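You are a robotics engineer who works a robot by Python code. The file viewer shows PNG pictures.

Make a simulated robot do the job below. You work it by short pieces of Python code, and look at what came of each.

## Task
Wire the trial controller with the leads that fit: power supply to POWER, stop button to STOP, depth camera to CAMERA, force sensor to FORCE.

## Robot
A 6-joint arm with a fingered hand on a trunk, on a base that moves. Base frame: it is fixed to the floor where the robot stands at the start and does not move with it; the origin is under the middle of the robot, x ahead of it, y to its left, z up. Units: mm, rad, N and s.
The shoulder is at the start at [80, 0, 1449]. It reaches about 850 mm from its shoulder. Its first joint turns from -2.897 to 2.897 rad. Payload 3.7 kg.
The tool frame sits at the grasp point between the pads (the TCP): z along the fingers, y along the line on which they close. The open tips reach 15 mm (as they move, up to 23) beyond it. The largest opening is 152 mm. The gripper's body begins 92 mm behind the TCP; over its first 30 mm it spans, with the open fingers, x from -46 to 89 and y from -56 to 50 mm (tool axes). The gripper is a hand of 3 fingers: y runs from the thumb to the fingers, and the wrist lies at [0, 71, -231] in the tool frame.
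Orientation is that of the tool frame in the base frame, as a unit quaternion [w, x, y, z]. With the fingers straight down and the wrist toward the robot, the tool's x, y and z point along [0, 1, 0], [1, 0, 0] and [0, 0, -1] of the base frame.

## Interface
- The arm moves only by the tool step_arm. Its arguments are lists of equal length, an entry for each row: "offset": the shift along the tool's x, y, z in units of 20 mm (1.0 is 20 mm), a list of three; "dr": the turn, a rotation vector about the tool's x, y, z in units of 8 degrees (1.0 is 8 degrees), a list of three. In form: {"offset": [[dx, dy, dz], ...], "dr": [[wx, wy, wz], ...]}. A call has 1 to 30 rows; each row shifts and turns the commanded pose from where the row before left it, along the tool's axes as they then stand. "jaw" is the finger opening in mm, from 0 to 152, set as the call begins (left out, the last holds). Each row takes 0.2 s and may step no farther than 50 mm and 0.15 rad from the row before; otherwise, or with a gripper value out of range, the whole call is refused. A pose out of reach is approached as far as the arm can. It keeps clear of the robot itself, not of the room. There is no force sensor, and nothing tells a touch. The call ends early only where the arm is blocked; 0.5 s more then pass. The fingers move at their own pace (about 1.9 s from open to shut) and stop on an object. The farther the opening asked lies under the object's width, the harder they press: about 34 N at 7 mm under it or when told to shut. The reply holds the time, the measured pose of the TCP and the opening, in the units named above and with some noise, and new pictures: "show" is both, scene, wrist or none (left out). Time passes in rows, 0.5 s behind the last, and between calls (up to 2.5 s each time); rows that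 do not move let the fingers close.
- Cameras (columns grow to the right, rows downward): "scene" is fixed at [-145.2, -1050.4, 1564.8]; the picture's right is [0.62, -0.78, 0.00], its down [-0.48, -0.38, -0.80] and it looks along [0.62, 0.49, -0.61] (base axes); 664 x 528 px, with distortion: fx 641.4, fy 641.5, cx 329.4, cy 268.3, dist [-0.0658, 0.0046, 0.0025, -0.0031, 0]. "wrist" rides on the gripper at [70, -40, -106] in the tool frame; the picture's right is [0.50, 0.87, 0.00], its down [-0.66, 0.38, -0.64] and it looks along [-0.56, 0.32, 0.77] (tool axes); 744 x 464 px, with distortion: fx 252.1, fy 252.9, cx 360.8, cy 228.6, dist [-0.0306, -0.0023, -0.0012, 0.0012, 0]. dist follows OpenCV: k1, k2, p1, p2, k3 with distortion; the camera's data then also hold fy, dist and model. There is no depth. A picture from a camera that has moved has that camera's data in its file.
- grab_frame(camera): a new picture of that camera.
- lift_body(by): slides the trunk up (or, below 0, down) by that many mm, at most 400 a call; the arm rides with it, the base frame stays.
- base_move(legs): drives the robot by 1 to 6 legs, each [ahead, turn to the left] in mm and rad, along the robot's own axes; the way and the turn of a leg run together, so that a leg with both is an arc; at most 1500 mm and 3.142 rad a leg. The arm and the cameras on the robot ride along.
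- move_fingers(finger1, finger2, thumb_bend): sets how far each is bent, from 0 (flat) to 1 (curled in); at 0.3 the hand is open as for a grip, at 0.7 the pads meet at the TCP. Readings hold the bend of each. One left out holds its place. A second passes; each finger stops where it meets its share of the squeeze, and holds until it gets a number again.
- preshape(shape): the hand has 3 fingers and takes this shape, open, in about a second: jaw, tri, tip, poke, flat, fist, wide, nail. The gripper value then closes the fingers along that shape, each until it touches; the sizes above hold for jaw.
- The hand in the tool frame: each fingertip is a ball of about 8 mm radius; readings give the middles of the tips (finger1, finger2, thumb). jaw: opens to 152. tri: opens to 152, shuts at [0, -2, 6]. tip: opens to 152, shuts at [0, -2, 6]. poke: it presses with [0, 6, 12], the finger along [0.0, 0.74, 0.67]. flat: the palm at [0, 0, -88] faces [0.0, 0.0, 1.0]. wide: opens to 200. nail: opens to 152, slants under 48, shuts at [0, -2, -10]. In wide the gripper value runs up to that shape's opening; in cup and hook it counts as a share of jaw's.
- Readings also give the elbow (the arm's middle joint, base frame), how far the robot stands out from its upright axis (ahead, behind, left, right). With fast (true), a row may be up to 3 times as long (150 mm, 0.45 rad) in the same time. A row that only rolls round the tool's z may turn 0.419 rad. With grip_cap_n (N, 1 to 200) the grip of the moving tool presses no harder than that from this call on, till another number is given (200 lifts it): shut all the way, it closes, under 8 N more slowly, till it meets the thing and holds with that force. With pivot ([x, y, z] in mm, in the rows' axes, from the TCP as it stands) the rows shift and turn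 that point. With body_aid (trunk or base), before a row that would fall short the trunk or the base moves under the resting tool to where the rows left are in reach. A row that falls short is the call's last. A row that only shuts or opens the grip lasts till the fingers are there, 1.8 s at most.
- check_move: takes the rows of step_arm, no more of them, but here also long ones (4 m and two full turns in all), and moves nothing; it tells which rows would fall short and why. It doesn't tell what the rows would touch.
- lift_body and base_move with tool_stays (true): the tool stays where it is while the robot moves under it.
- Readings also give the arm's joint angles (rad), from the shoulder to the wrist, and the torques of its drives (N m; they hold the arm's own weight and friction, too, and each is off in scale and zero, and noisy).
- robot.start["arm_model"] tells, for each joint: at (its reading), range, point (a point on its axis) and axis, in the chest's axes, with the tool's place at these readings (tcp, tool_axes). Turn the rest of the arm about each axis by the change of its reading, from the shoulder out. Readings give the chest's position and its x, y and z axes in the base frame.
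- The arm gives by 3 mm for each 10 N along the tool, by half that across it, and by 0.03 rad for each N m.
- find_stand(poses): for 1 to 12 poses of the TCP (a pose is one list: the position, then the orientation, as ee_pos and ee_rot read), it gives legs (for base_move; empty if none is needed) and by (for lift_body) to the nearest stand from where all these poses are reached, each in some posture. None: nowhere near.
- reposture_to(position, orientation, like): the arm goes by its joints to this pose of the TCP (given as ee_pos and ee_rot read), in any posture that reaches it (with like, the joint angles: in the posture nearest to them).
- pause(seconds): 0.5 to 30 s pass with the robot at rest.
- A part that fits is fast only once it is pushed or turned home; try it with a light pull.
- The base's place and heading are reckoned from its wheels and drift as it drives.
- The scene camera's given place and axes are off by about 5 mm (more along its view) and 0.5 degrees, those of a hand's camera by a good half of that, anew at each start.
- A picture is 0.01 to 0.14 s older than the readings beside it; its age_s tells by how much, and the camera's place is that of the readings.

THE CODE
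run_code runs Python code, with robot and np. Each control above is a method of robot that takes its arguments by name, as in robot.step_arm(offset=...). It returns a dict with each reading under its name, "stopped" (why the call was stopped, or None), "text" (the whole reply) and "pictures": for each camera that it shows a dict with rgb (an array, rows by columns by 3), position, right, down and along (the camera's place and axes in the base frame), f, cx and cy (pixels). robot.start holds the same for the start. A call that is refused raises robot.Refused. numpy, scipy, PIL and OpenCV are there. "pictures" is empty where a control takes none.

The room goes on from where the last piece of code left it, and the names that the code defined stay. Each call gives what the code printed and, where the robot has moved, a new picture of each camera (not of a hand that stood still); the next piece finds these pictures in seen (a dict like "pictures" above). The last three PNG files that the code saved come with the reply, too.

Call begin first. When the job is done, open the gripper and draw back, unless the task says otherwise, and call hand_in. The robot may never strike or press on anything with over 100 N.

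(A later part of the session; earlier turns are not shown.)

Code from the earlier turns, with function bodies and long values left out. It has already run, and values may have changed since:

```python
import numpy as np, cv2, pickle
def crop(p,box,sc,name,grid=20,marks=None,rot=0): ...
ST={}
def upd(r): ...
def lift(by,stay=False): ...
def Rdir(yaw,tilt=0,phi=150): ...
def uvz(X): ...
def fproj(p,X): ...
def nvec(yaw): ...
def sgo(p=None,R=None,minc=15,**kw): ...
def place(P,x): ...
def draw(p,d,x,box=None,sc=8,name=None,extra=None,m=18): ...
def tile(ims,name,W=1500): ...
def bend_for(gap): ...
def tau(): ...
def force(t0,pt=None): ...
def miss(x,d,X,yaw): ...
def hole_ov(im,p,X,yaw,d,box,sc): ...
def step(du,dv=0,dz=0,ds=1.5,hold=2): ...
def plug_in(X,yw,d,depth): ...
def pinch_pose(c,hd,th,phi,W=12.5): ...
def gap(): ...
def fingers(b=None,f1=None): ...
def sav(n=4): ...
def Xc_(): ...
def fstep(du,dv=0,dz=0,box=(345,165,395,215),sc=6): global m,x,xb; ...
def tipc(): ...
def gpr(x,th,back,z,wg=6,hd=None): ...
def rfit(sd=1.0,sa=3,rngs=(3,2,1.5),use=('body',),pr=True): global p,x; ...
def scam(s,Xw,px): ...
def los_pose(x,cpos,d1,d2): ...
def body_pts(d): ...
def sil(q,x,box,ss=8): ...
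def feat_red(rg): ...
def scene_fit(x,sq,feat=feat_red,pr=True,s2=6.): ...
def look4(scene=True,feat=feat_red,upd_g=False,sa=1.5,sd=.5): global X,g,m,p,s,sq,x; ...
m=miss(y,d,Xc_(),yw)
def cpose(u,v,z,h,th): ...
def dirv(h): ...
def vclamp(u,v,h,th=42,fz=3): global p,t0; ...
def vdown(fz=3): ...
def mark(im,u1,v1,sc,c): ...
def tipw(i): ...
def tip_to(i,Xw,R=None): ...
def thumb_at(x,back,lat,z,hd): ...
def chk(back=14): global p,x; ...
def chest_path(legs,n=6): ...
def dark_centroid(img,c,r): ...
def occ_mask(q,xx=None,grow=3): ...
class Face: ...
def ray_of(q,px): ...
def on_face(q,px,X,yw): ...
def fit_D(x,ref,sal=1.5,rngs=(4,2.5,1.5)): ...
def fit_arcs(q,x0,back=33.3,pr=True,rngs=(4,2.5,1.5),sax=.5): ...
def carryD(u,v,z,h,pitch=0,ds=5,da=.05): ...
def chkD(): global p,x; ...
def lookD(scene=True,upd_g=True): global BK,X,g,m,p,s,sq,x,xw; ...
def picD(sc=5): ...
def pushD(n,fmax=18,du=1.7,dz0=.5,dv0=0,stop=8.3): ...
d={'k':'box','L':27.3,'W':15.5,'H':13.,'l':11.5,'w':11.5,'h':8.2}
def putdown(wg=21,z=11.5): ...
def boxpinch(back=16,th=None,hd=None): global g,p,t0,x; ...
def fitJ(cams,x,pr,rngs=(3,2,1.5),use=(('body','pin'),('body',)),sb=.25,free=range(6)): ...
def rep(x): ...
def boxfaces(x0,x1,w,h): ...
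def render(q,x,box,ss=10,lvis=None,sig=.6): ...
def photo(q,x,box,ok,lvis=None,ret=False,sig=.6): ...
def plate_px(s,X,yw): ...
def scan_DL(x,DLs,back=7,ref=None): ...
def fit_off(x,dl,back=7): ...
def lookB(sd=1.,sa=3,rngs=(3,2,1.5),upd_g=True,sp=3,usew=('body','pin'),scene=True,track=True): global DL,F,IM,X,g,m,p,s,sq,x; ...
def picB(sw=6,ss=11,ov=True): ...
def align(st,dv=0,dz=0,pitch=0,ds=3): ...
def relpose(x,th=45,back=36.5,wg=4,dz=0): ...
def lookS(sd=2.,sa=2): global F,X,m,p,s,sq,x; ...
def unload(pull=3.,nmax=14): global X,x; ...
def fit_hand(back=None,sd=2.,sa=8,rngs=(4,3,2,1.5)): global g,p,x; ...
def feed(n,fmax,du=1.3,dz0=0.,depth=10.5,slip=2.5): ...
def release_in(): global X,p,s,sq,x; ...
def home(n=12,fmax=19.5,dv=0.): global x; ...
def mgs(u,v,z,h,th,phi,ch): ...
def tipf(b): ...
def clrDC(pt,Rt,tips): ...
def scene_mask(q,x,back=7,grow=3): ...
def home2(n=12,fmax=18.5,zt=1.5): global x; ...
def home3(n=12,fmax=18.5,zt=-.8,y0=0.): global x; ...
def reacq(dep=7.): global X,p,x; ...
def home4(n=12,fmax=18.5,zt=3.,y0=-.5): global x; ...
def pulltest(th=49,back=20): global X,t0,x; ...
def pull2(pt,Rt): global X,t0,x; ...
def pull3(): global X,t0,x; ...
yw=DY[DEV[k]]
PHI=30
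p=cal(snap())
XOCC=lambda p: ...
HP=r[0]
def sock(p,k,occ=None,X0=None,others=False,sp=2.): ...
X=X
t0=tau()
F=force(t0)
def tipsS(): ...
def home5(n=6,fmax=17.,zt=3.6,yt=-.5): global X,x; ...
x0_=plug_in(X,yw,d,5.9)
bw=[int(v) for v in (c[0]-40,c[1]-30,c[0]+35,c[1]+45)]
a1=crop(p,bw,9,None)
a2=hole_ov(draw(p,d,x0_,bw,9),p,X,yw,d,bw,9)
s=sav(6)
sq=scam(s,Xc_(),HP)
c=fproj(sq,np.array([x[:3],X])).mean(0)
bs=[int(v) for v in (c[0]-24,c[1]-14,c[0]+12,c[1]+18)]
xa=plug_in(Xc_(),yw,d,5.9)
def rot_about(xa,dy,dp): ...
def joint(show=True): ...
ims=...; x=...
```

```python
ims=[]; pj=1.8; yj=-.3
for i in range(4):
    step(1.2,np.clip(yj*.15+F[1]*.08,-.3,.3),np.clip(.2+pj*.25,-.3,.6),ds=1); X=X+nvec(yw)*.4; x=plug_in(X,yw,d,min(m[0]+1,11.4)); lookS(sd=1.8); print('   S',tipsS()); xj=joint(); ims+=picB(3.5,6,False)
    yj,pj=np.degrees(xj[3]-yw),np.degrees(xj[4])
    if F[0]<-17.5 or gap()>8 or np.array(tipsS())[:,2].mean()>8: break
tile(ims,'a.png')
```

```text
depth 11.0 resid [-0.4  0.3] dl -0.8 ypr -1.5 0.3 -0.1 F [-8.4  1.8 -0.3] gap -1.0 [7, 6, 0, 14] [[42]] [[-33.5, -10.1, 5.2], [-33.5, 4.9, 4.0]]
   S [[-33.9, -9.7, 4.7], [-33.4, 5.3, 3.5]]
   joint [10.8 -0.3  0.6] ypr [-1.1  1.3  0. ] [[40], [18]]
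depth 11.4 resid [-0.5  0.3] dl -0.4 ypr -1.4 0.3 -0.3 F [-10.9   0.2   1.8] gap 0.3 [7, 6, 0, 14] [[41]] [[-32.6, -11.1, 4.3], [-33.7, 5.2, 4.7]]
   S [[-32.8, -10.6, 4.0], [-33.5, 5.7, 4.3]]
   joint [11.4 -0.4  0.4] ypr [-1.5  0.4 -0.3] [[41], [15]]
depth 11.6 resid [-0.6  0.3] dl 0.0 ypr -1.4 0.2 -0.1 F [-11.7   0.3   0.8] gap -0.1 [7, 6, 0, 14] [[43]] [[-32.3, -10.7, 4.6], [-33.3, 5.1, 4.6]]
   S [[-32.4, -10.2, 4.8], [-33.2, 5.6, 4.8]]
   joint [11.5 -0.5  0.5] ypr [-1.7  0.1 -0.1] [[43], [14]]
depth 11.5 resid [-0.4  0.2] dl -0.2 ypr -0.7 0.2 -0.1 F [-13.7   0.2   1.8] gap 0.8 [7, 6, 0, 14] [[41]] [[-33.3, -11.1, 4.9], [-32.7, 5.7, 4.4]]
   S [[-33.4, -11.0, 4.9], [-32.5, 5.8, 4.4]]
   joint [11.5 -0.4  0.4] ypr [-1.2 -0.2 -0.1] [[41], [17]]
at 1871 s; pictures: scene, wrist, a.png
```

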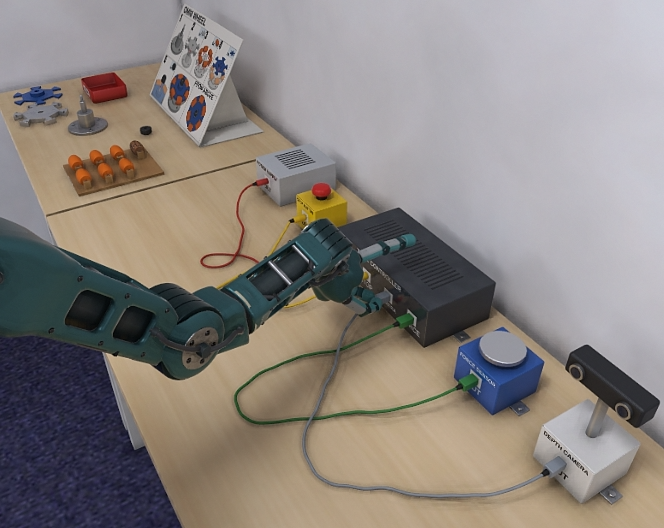

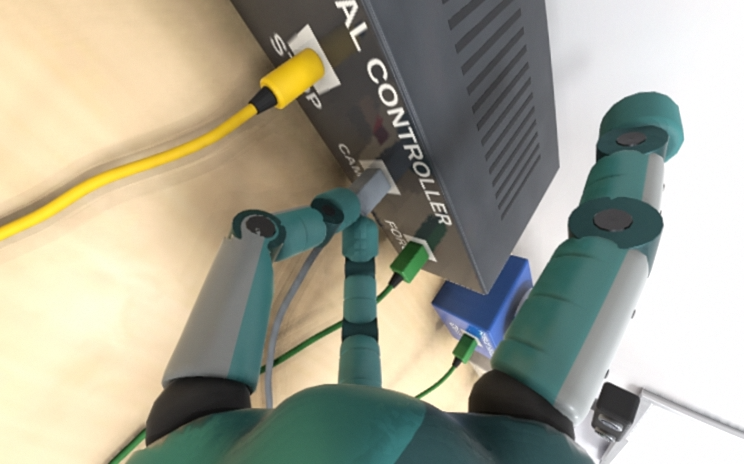

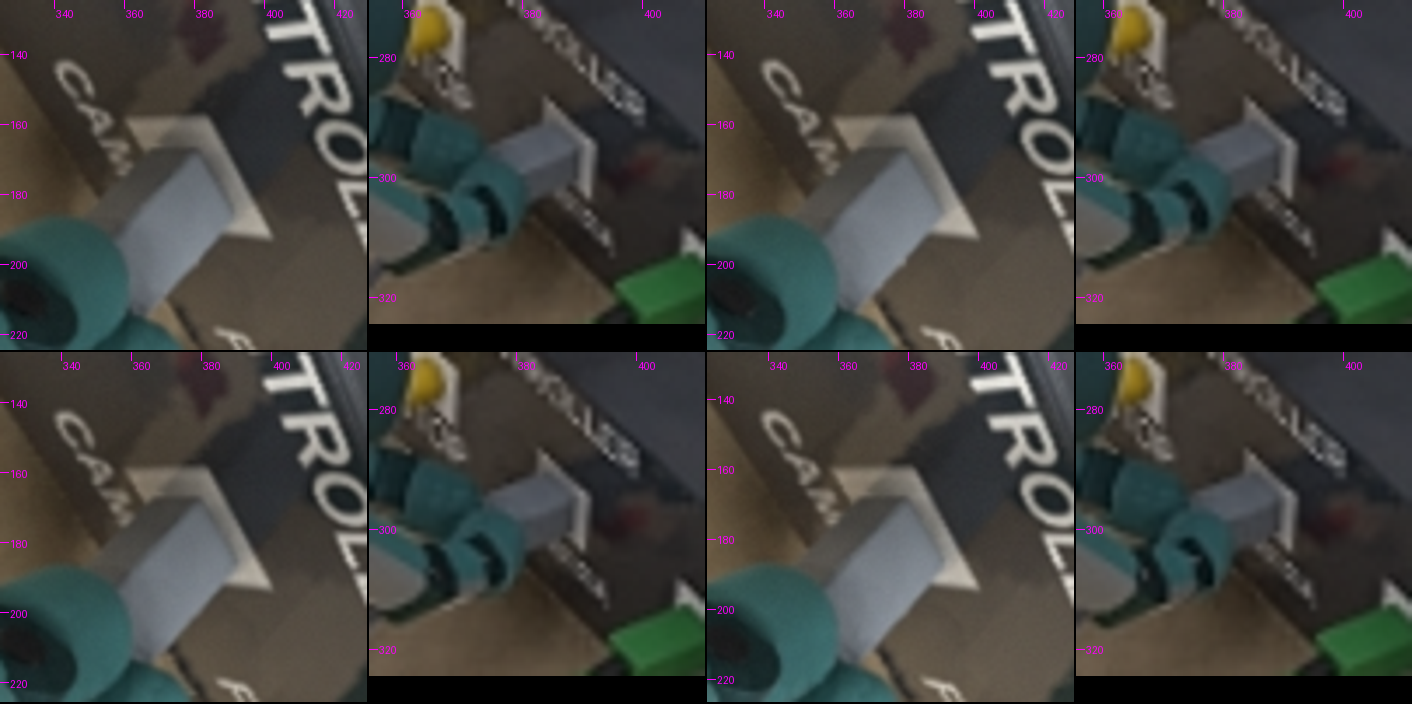

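```python
for i in range(2):
    step(1.2,0,.15,ds=1); X=X+nvec(yw)*.9; x=plug_in(X,yw,d,11.4); lookS(sd=1.5)
    if F[0]<-16.5: break
for i in range(14):
    step(-1.7,0,-.1,ds=1); F=force(t0); print(F,end=' ')
    if F[0]<-1: X=X-nvec(yw)*1.2
    if F[0]>-.8: break
step(-2.5,0,.3,ds=1)
fingers(bend_for(26)); reacq(11.3); joint(); print(uvz(X))
tile(picB(5,8,True)+picB(5,8,False),'a.png')
```

```text
depth 11.7 resid [-0.4  0.2] dl -0.0 ypr -0.8 0.3 -0.2 F [-13.7   0.8   1.1] gap 0.8 [7, 6, 0, 14] [[39]] [[-33.2, -11.2, 4.7], [-32.6, 5.5, 4.2]]
depth 11.7 resid [-0.5  0.3] dl 0.0 ypr -1.0 0.3 -0.2 F [-16.7   0.1   2.1] gap 0.8 [7, 6, 0, 14] [[41]] [[-33.1, -11.3, 4.5], [-32.5, 5.5, 4.1]]
[-12.7   1.5  -0.5] [-11.7   1.9   0.5] [-8.4  2.6 -0.4] [-6.4  1.8  0.5] [-4.9  2.4  1.6] [-2.7 -0.2  1.6] [ 1.6  1.4 -1.7] depth 11.2 resid [-0.1  0.1] dl 1.0 ypr -0.3 -0.1 -0.4 F [ 2.3  1.  -2.8] gap 29.1 [7, 6, 0, 13] [[68]] [[-43.4, -24.7, -0.6], [-43.8, 20.4, 0.5]]
   joint [11.1  0.   0.4] ypr [-0.2  0.3 -0.3] [[67], [26]]
[ 781.6 -346.6  841.4]
at 1884 s; pictures: scene, wrist, a.png
```

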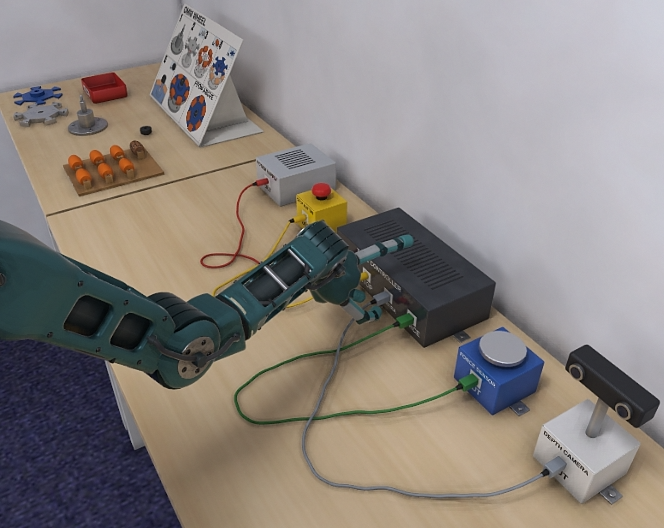

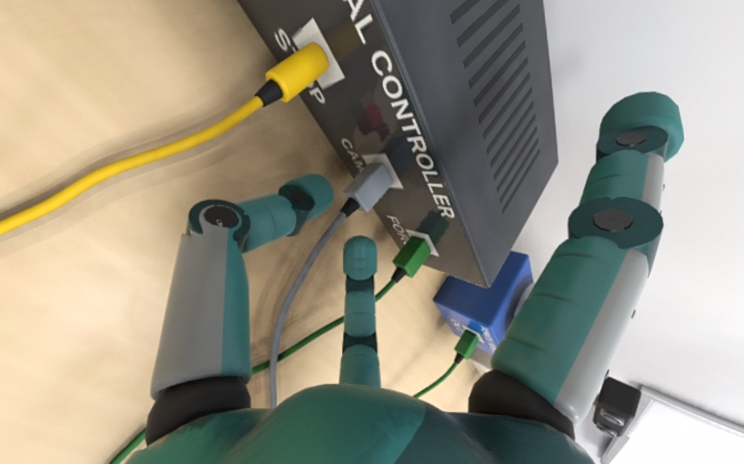

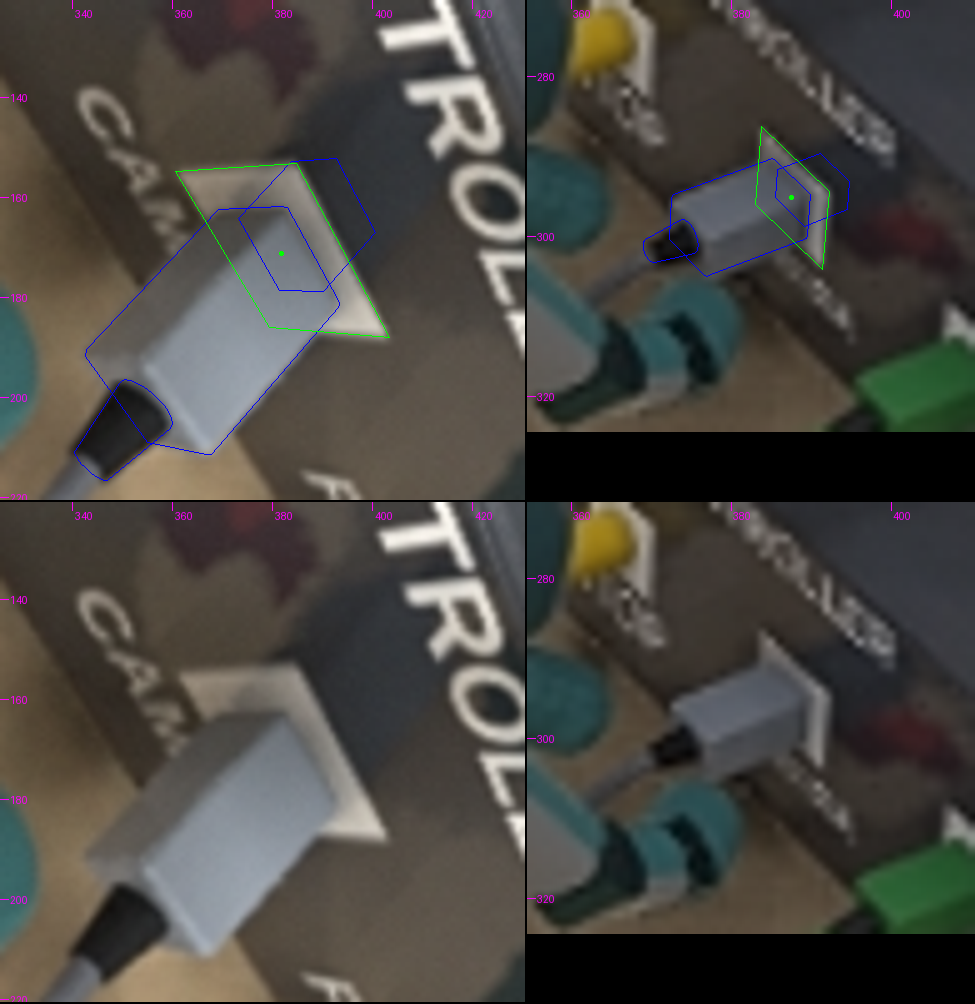

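```python
pt,Rt=pinch_pose(place(np.array([[-21.5,0,0.]]),x)[0],yw,45,PHI,13)
t0=tau()
sgo(pt,Rt,ds=3,da=.05,minc=3,hold=2); reacq(11.3)
tile(picB(5,8,True),'a.png')
```

```text
depth 11.1 resid [-0.3  0.2] dl 0.7 ypr -1.0 -0.1 -0.1 F [-0.7 -0.5  1.7] gap 26.7 [7, 6, 0, 13] [[67]] [[-23.2, -23.2, -4.2], [-24.3, 19.5, -3.3]]
at 1886 s; pictures: scene, wrist, a.png
```

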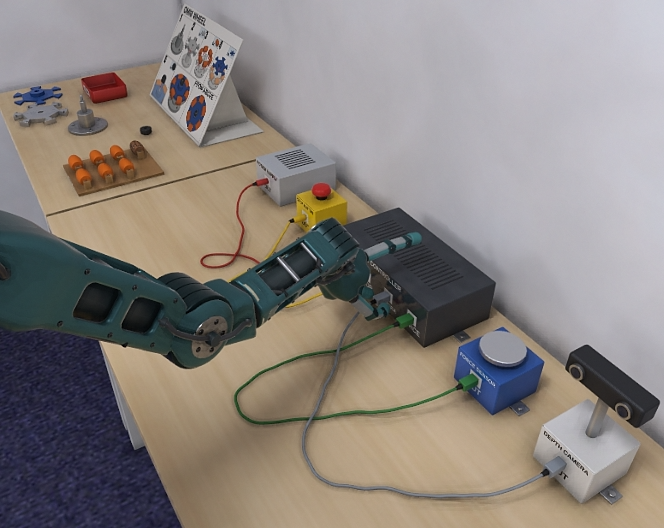

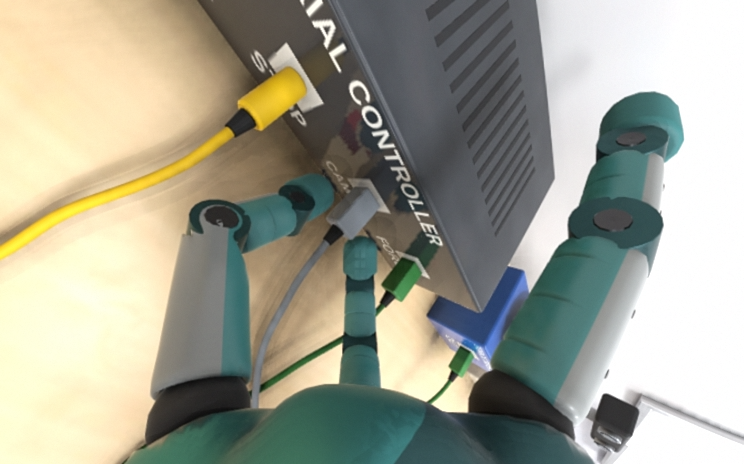

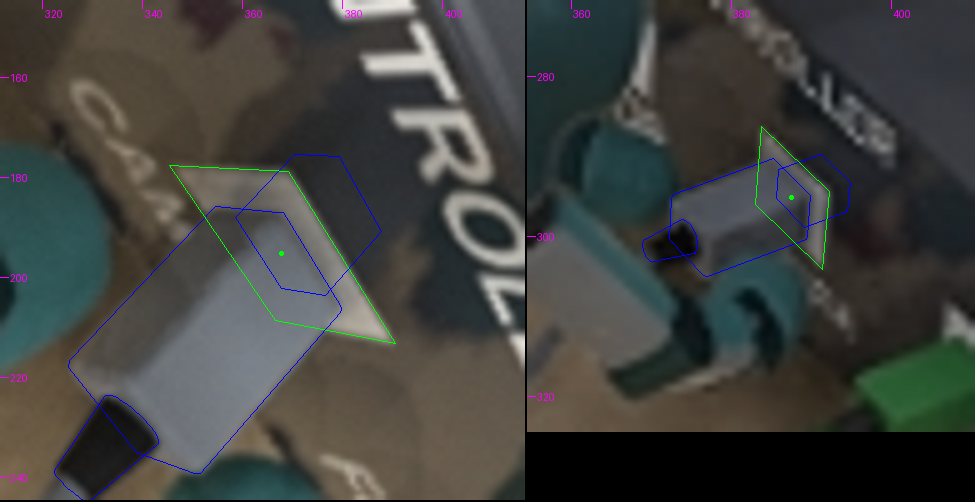

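```python
step(0,1.,.5,ds=1)
ims=pull3()
joint()
tile(ims,'a.png')
```

```text
depth 11.2 resid [-0.4  0.2] dl 0.8 ypr 0.3 -0.2 -0.1 F [-2.3  2.5  1.3] gap 10.9 [7, 5, 0, 13] [[26]] [[-20.4, -15.6, -4.1], [-19.2, 11.0, -0.2]]
depth 11.1 resid [-0.3  0.2] dl 2.8 ypr 0.2 -0.2 -0.0 F [-1.   2.   1.5] gap 10.9 [7, 5, 5, 14] [[26]] [[-20.6, -15.6, -4.0], [-19.5, 11.0, -0.1]]
depth 11.1 resid [-0.4  0.3] dl 1.4 ypr 0.3 -0.2 -0.0 F [1.5 2.8 0.2] gap 10.9 [7, 5, 0, 13] [[27]] [[-20.7, -15.6, -3.9], [-19.6, 11.0, 0.0]]
depth 11.2 resid [-0.3  0.2] dl 2.5 ypr 0.4 -0.3 -0.1 F [2.1 2.7 0.6] gap 10.9 [7, 5, 5, 14] [[27]] [[-21.1, -15.5, -3.9], [-19.9, 11.1, -0.0]]
depth 11.0 resid [-0.5  0.3] dl 2.0 ypr 0.4 -0.3 -0.0 F [4.  2.6 1.2] gap 10.9 [7, 5, 0, 13] [[27]] [[-21.4, -15.4, -4.0], [-20.2, 11.1, -0.1]]
depth 11.1 resid [-0.3  0.2] dl 1.7 ypr 0.2 -0.3 0.0 F [-1.4 -0.8  1.5] gap 28.2 [7, 5, 0, 14] [[67]] [[-26.5, -22.3, -3.7], [-27.5, 21.9, -2.6]]
   joint [10.8  0.1  0.6] ypr [ 0.7 -0.1  0. ] [[67], [18]]
at 1896 s; pictures: scene, wrist, a.png
```

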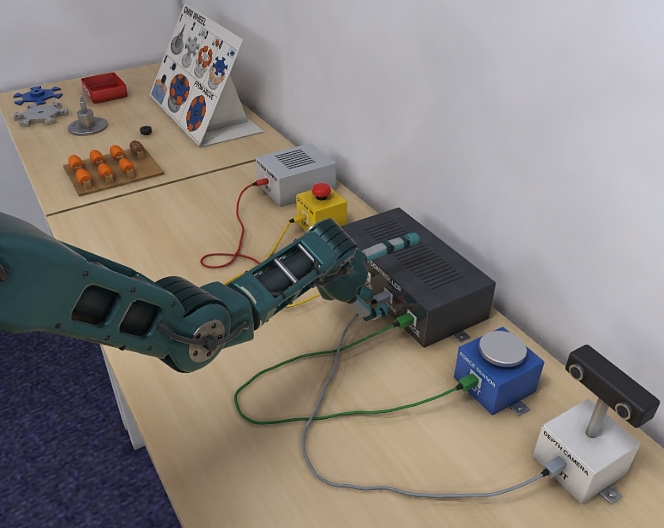

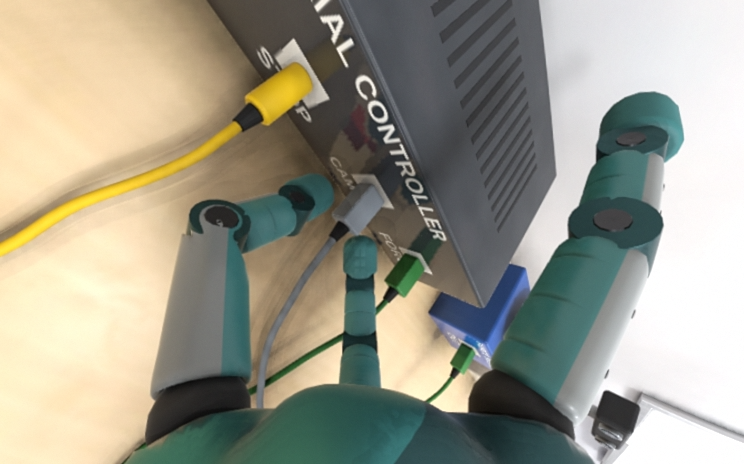

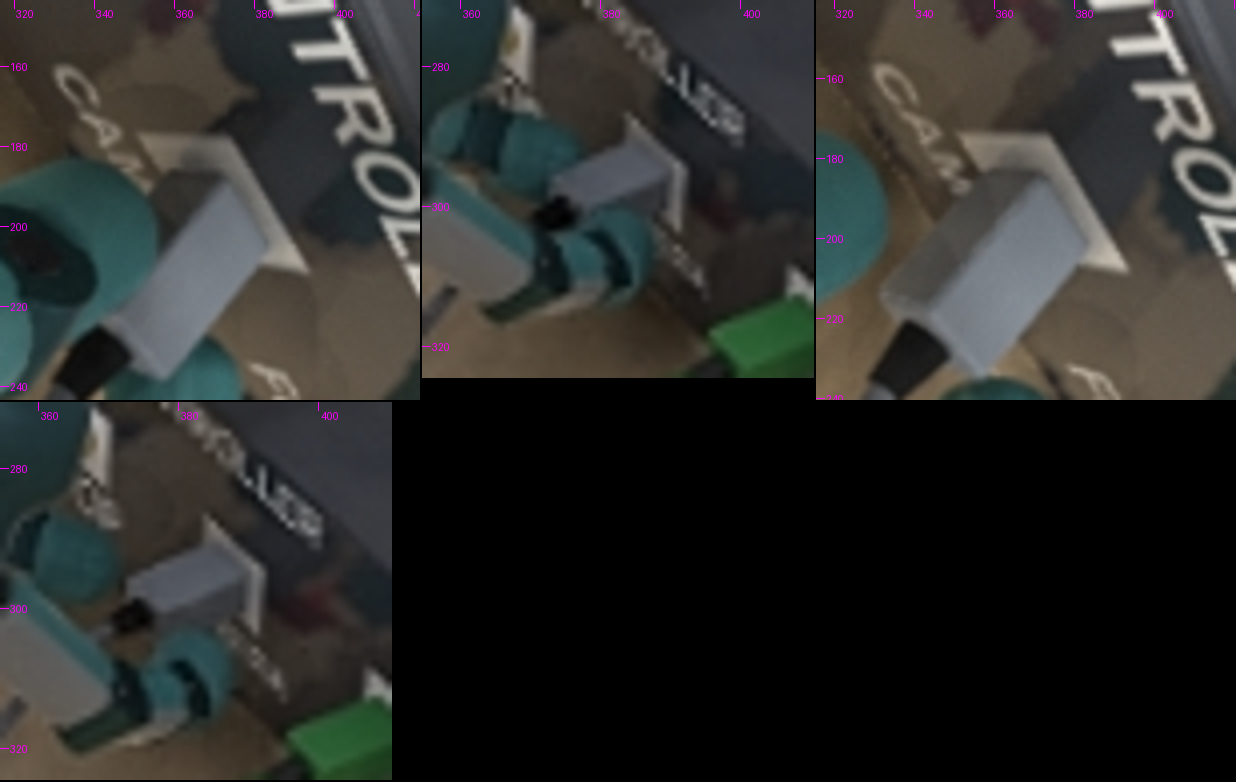

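```python
sgo(ST['cp']+np.array([0,0,22.])-nvec(yw)*8,ST['cR'],ds=4,da=.05,minc=3,hold=1)
reacq(11.3); joint()
ims=picB(4,7,False)
sgo(ST['cp']+np.array([0,0,35.])-nvec(yw)*30,ST['cR'],ds=8,da=.05,minc=3,hold=2)
print(uvz(ST['cp']), ST['r']['joints'] if 'joints' in ST['r'] else list(ST['r'].keys()))
tile(ims,'a.png')
```

```text
depth 11.4 resid [-0.5  0.3] dl 1.1 ypr 0.3 -0.4 0.2 F [-0.3  0.   0.6] gap 28.2 [6, 5, 0, 15] [[44]] [[-34.7, -21.5, 18.1], [-35.7, 22.8, 19.0]]
   joint [11.  -0.3  0.5] ypr [ 0.2 -1.1  0.2] [[43], [9]]
[ 719.8 -343.4  909.8] ['stopped', 'text', 'clock', 'ee_pos', 'ee_rot', 'finger_gap', 'shape', 'bend', 'fingertips', 'joint angles', 'joint torques', 'elbow', "joints allow a turn about the tool's z of", 'trunk travel left (down, up)', 'robot x, y, heading', 'stands out', 'chest position', 'chest axes', 'pictures']
at 1900 s; pictures: scene, wrist, a.png
```

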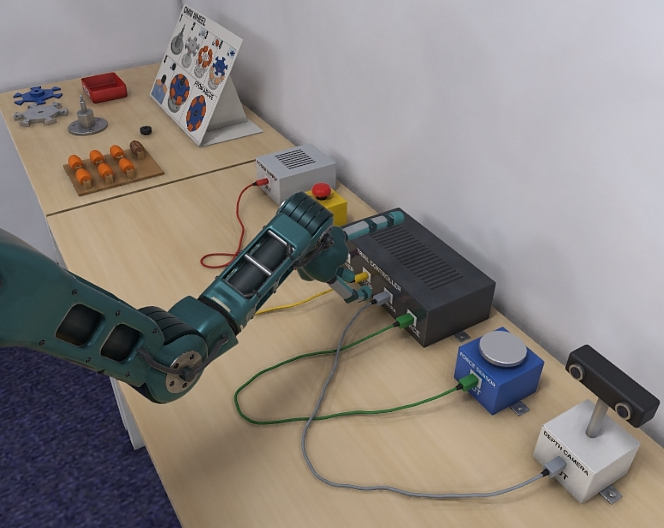

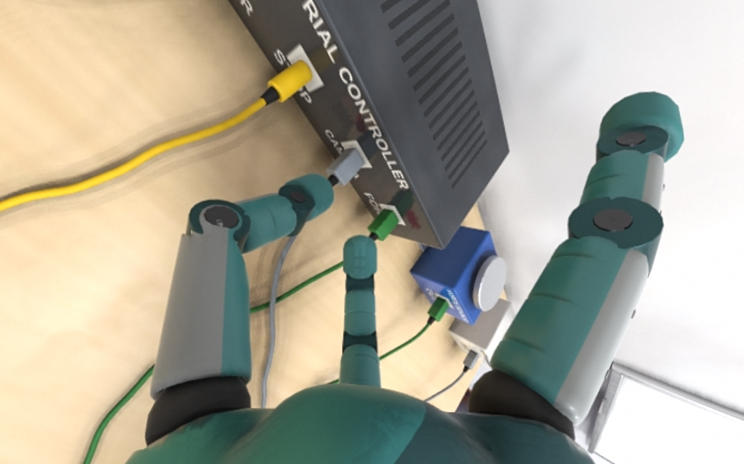

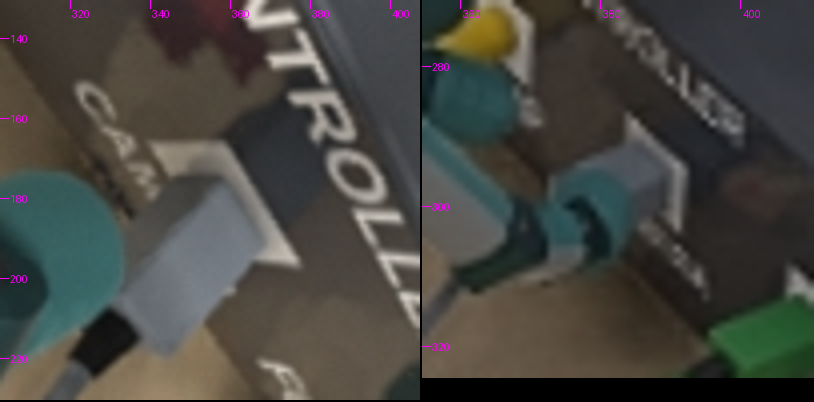

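```python
print(ST['r']['joint angles'], ST['r']['trunk travel left (down, up)'], ST['r']['elbow'])
lift(150)
print(ST['r']['joint angles'], ST['r']['trunk travel left (down, up)'], uvz(ST['cp']), ST['r']['stopped'])
```

```text
[-0.37, 0.483, 0.0, 1.403, 0.438, -1.34, 1.183] [-693.0, 147.0] [145.9, -569.5, 1047.7]
[-0.37, 0.485, 0.0, 1.403, 0.438, -1.344, 1.185] [-840.0, 0.0] [ 718.9 -346.1 1054.5] None
at 1903 s; pictures: scene, wrist
```

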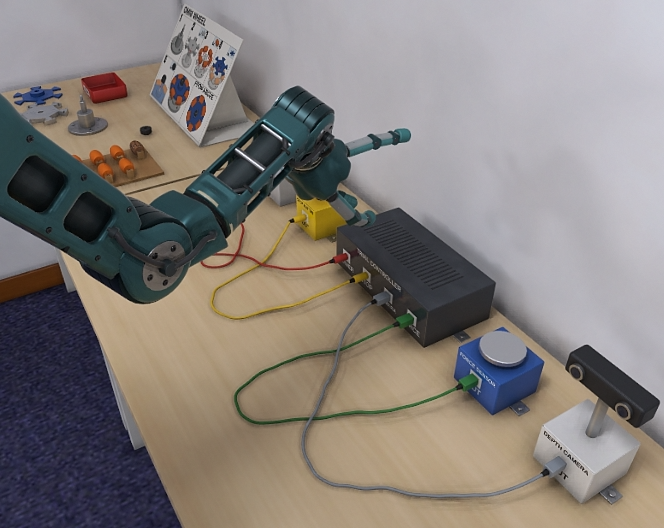

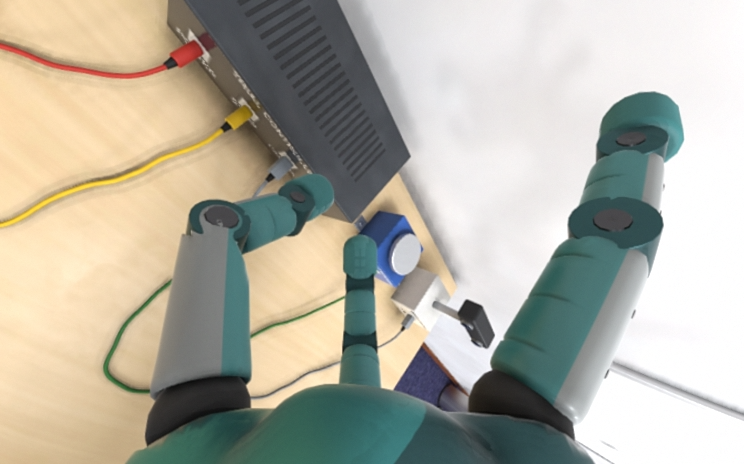

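```python
upd(robot.move_fingers(finger1=.3,finger2=.3,thumb_bend=.3))
try:
    sgo(ST['cp']+np.array([0,0,120.])-nvec(yw)*90,Rdir(np.degrees(yw),62,PHI),ds=15,da=.06,minc=3,hold=2)
except Exception as e: print('ERR',e)
print(ST['r']['joint angles'], uvz(ST['cp']), ST['r']['stopped'], ST['r']['finger_gap'], ST['r']['elbow'])
```

```text
[-0.518, 0.241, 0.0, 2.119, 0.237, -1.518, 1.311] [ 628.9 -343.6 1174.5] None 131.2 [71.4, -557.0, 1156.6]
at 1907 s; pictures: scene, wrist
```

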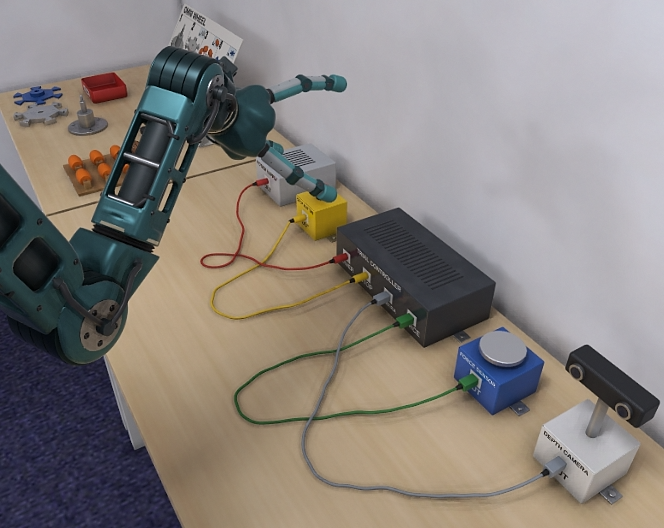

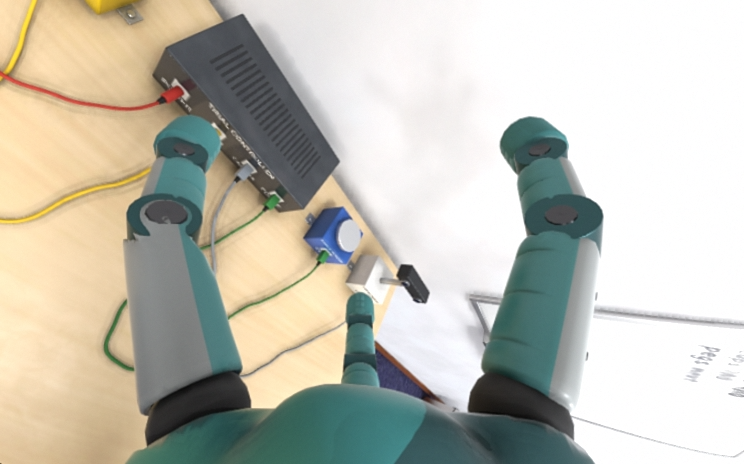

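```python
upd(robot.pause(seconds=3))
s=sav(8)
cs=[(263,182),(298,219),(343,258),(363,277),(383,298),(406,320),(469,381),(555,465)]
ims=[crop(s,[c[0]-18,c[1]-16,c[0]+18,c[1]+16],9,None) for c in cs]
tile(ims,'a.png')
from PIL import Image
s0=robot.start['pictures']['scene']['rgb']
Image.fromarray(np.hstack([s0,np.clip(s['rgb'],0,255).astype(np.uint8)])).save('b.png')
```

```text
at 1910 s; pictures: scene, wrist, a.png, b.png
```

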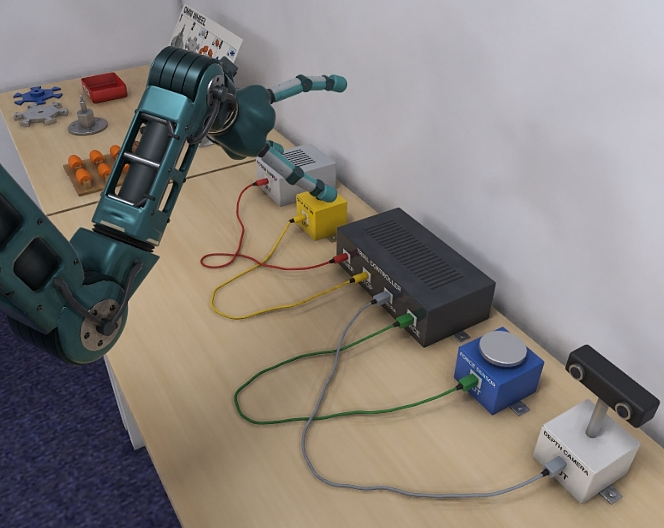

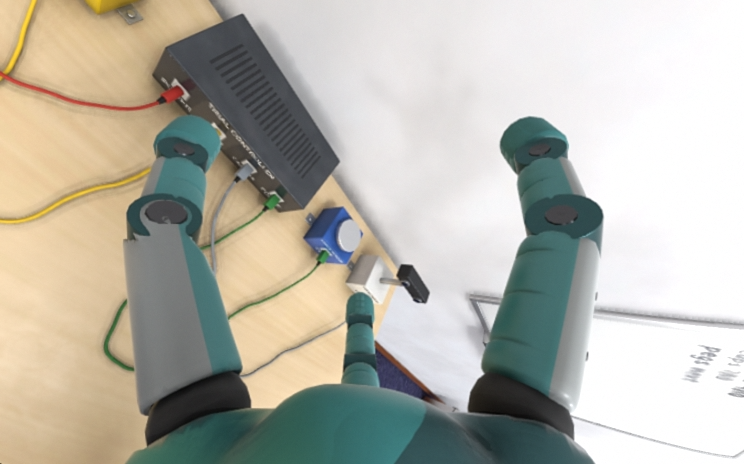

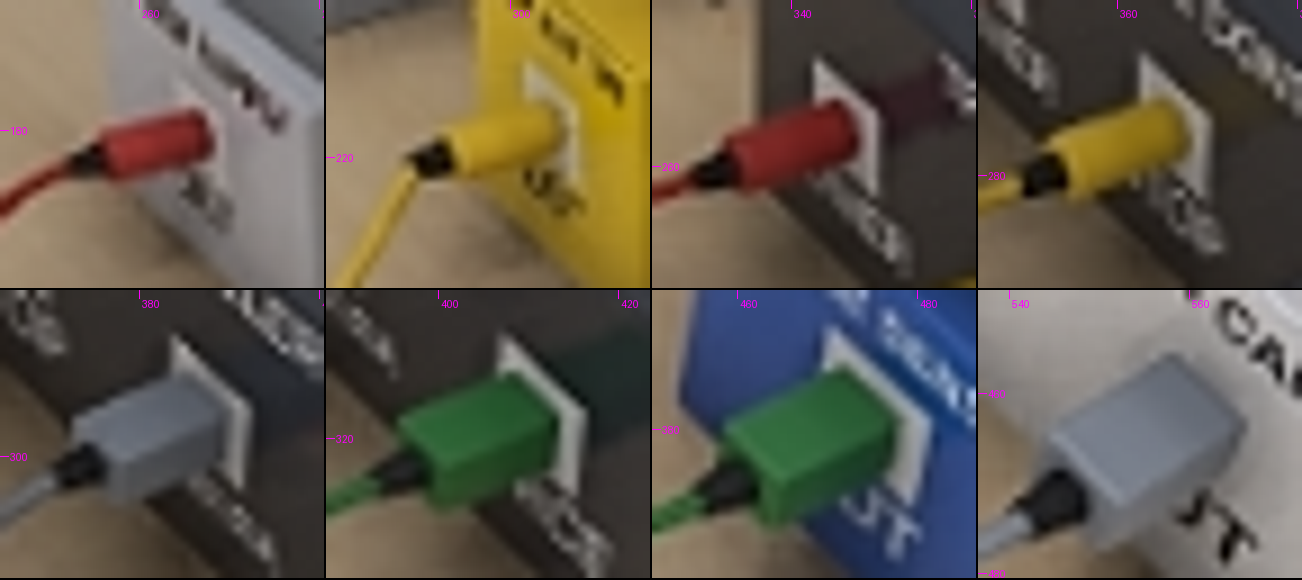

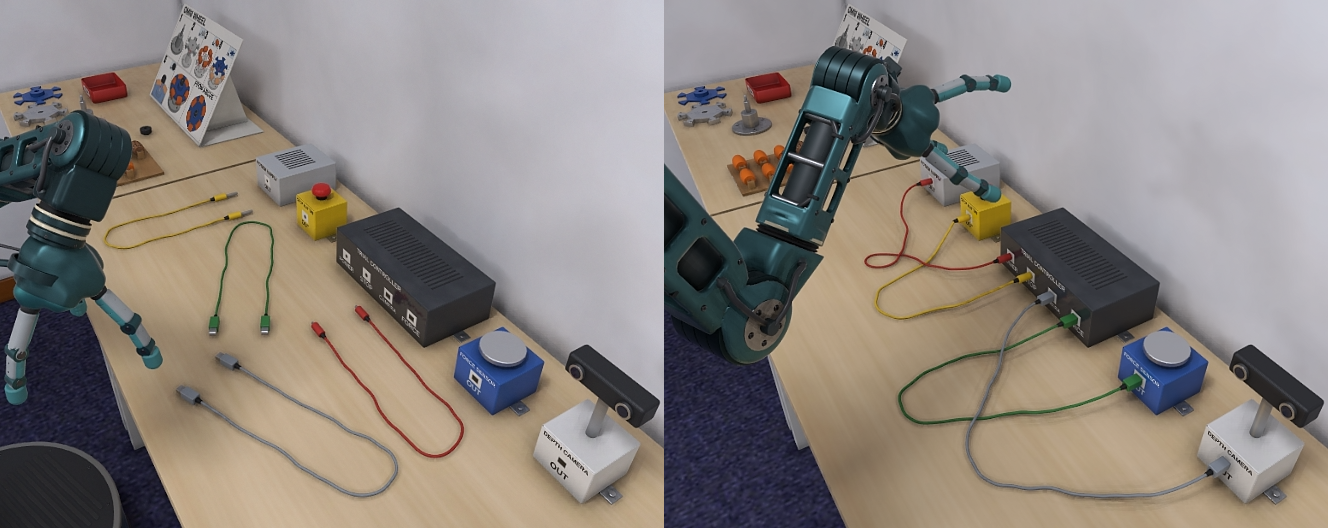

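Request:
hand_in()

```text
Handed in.
```

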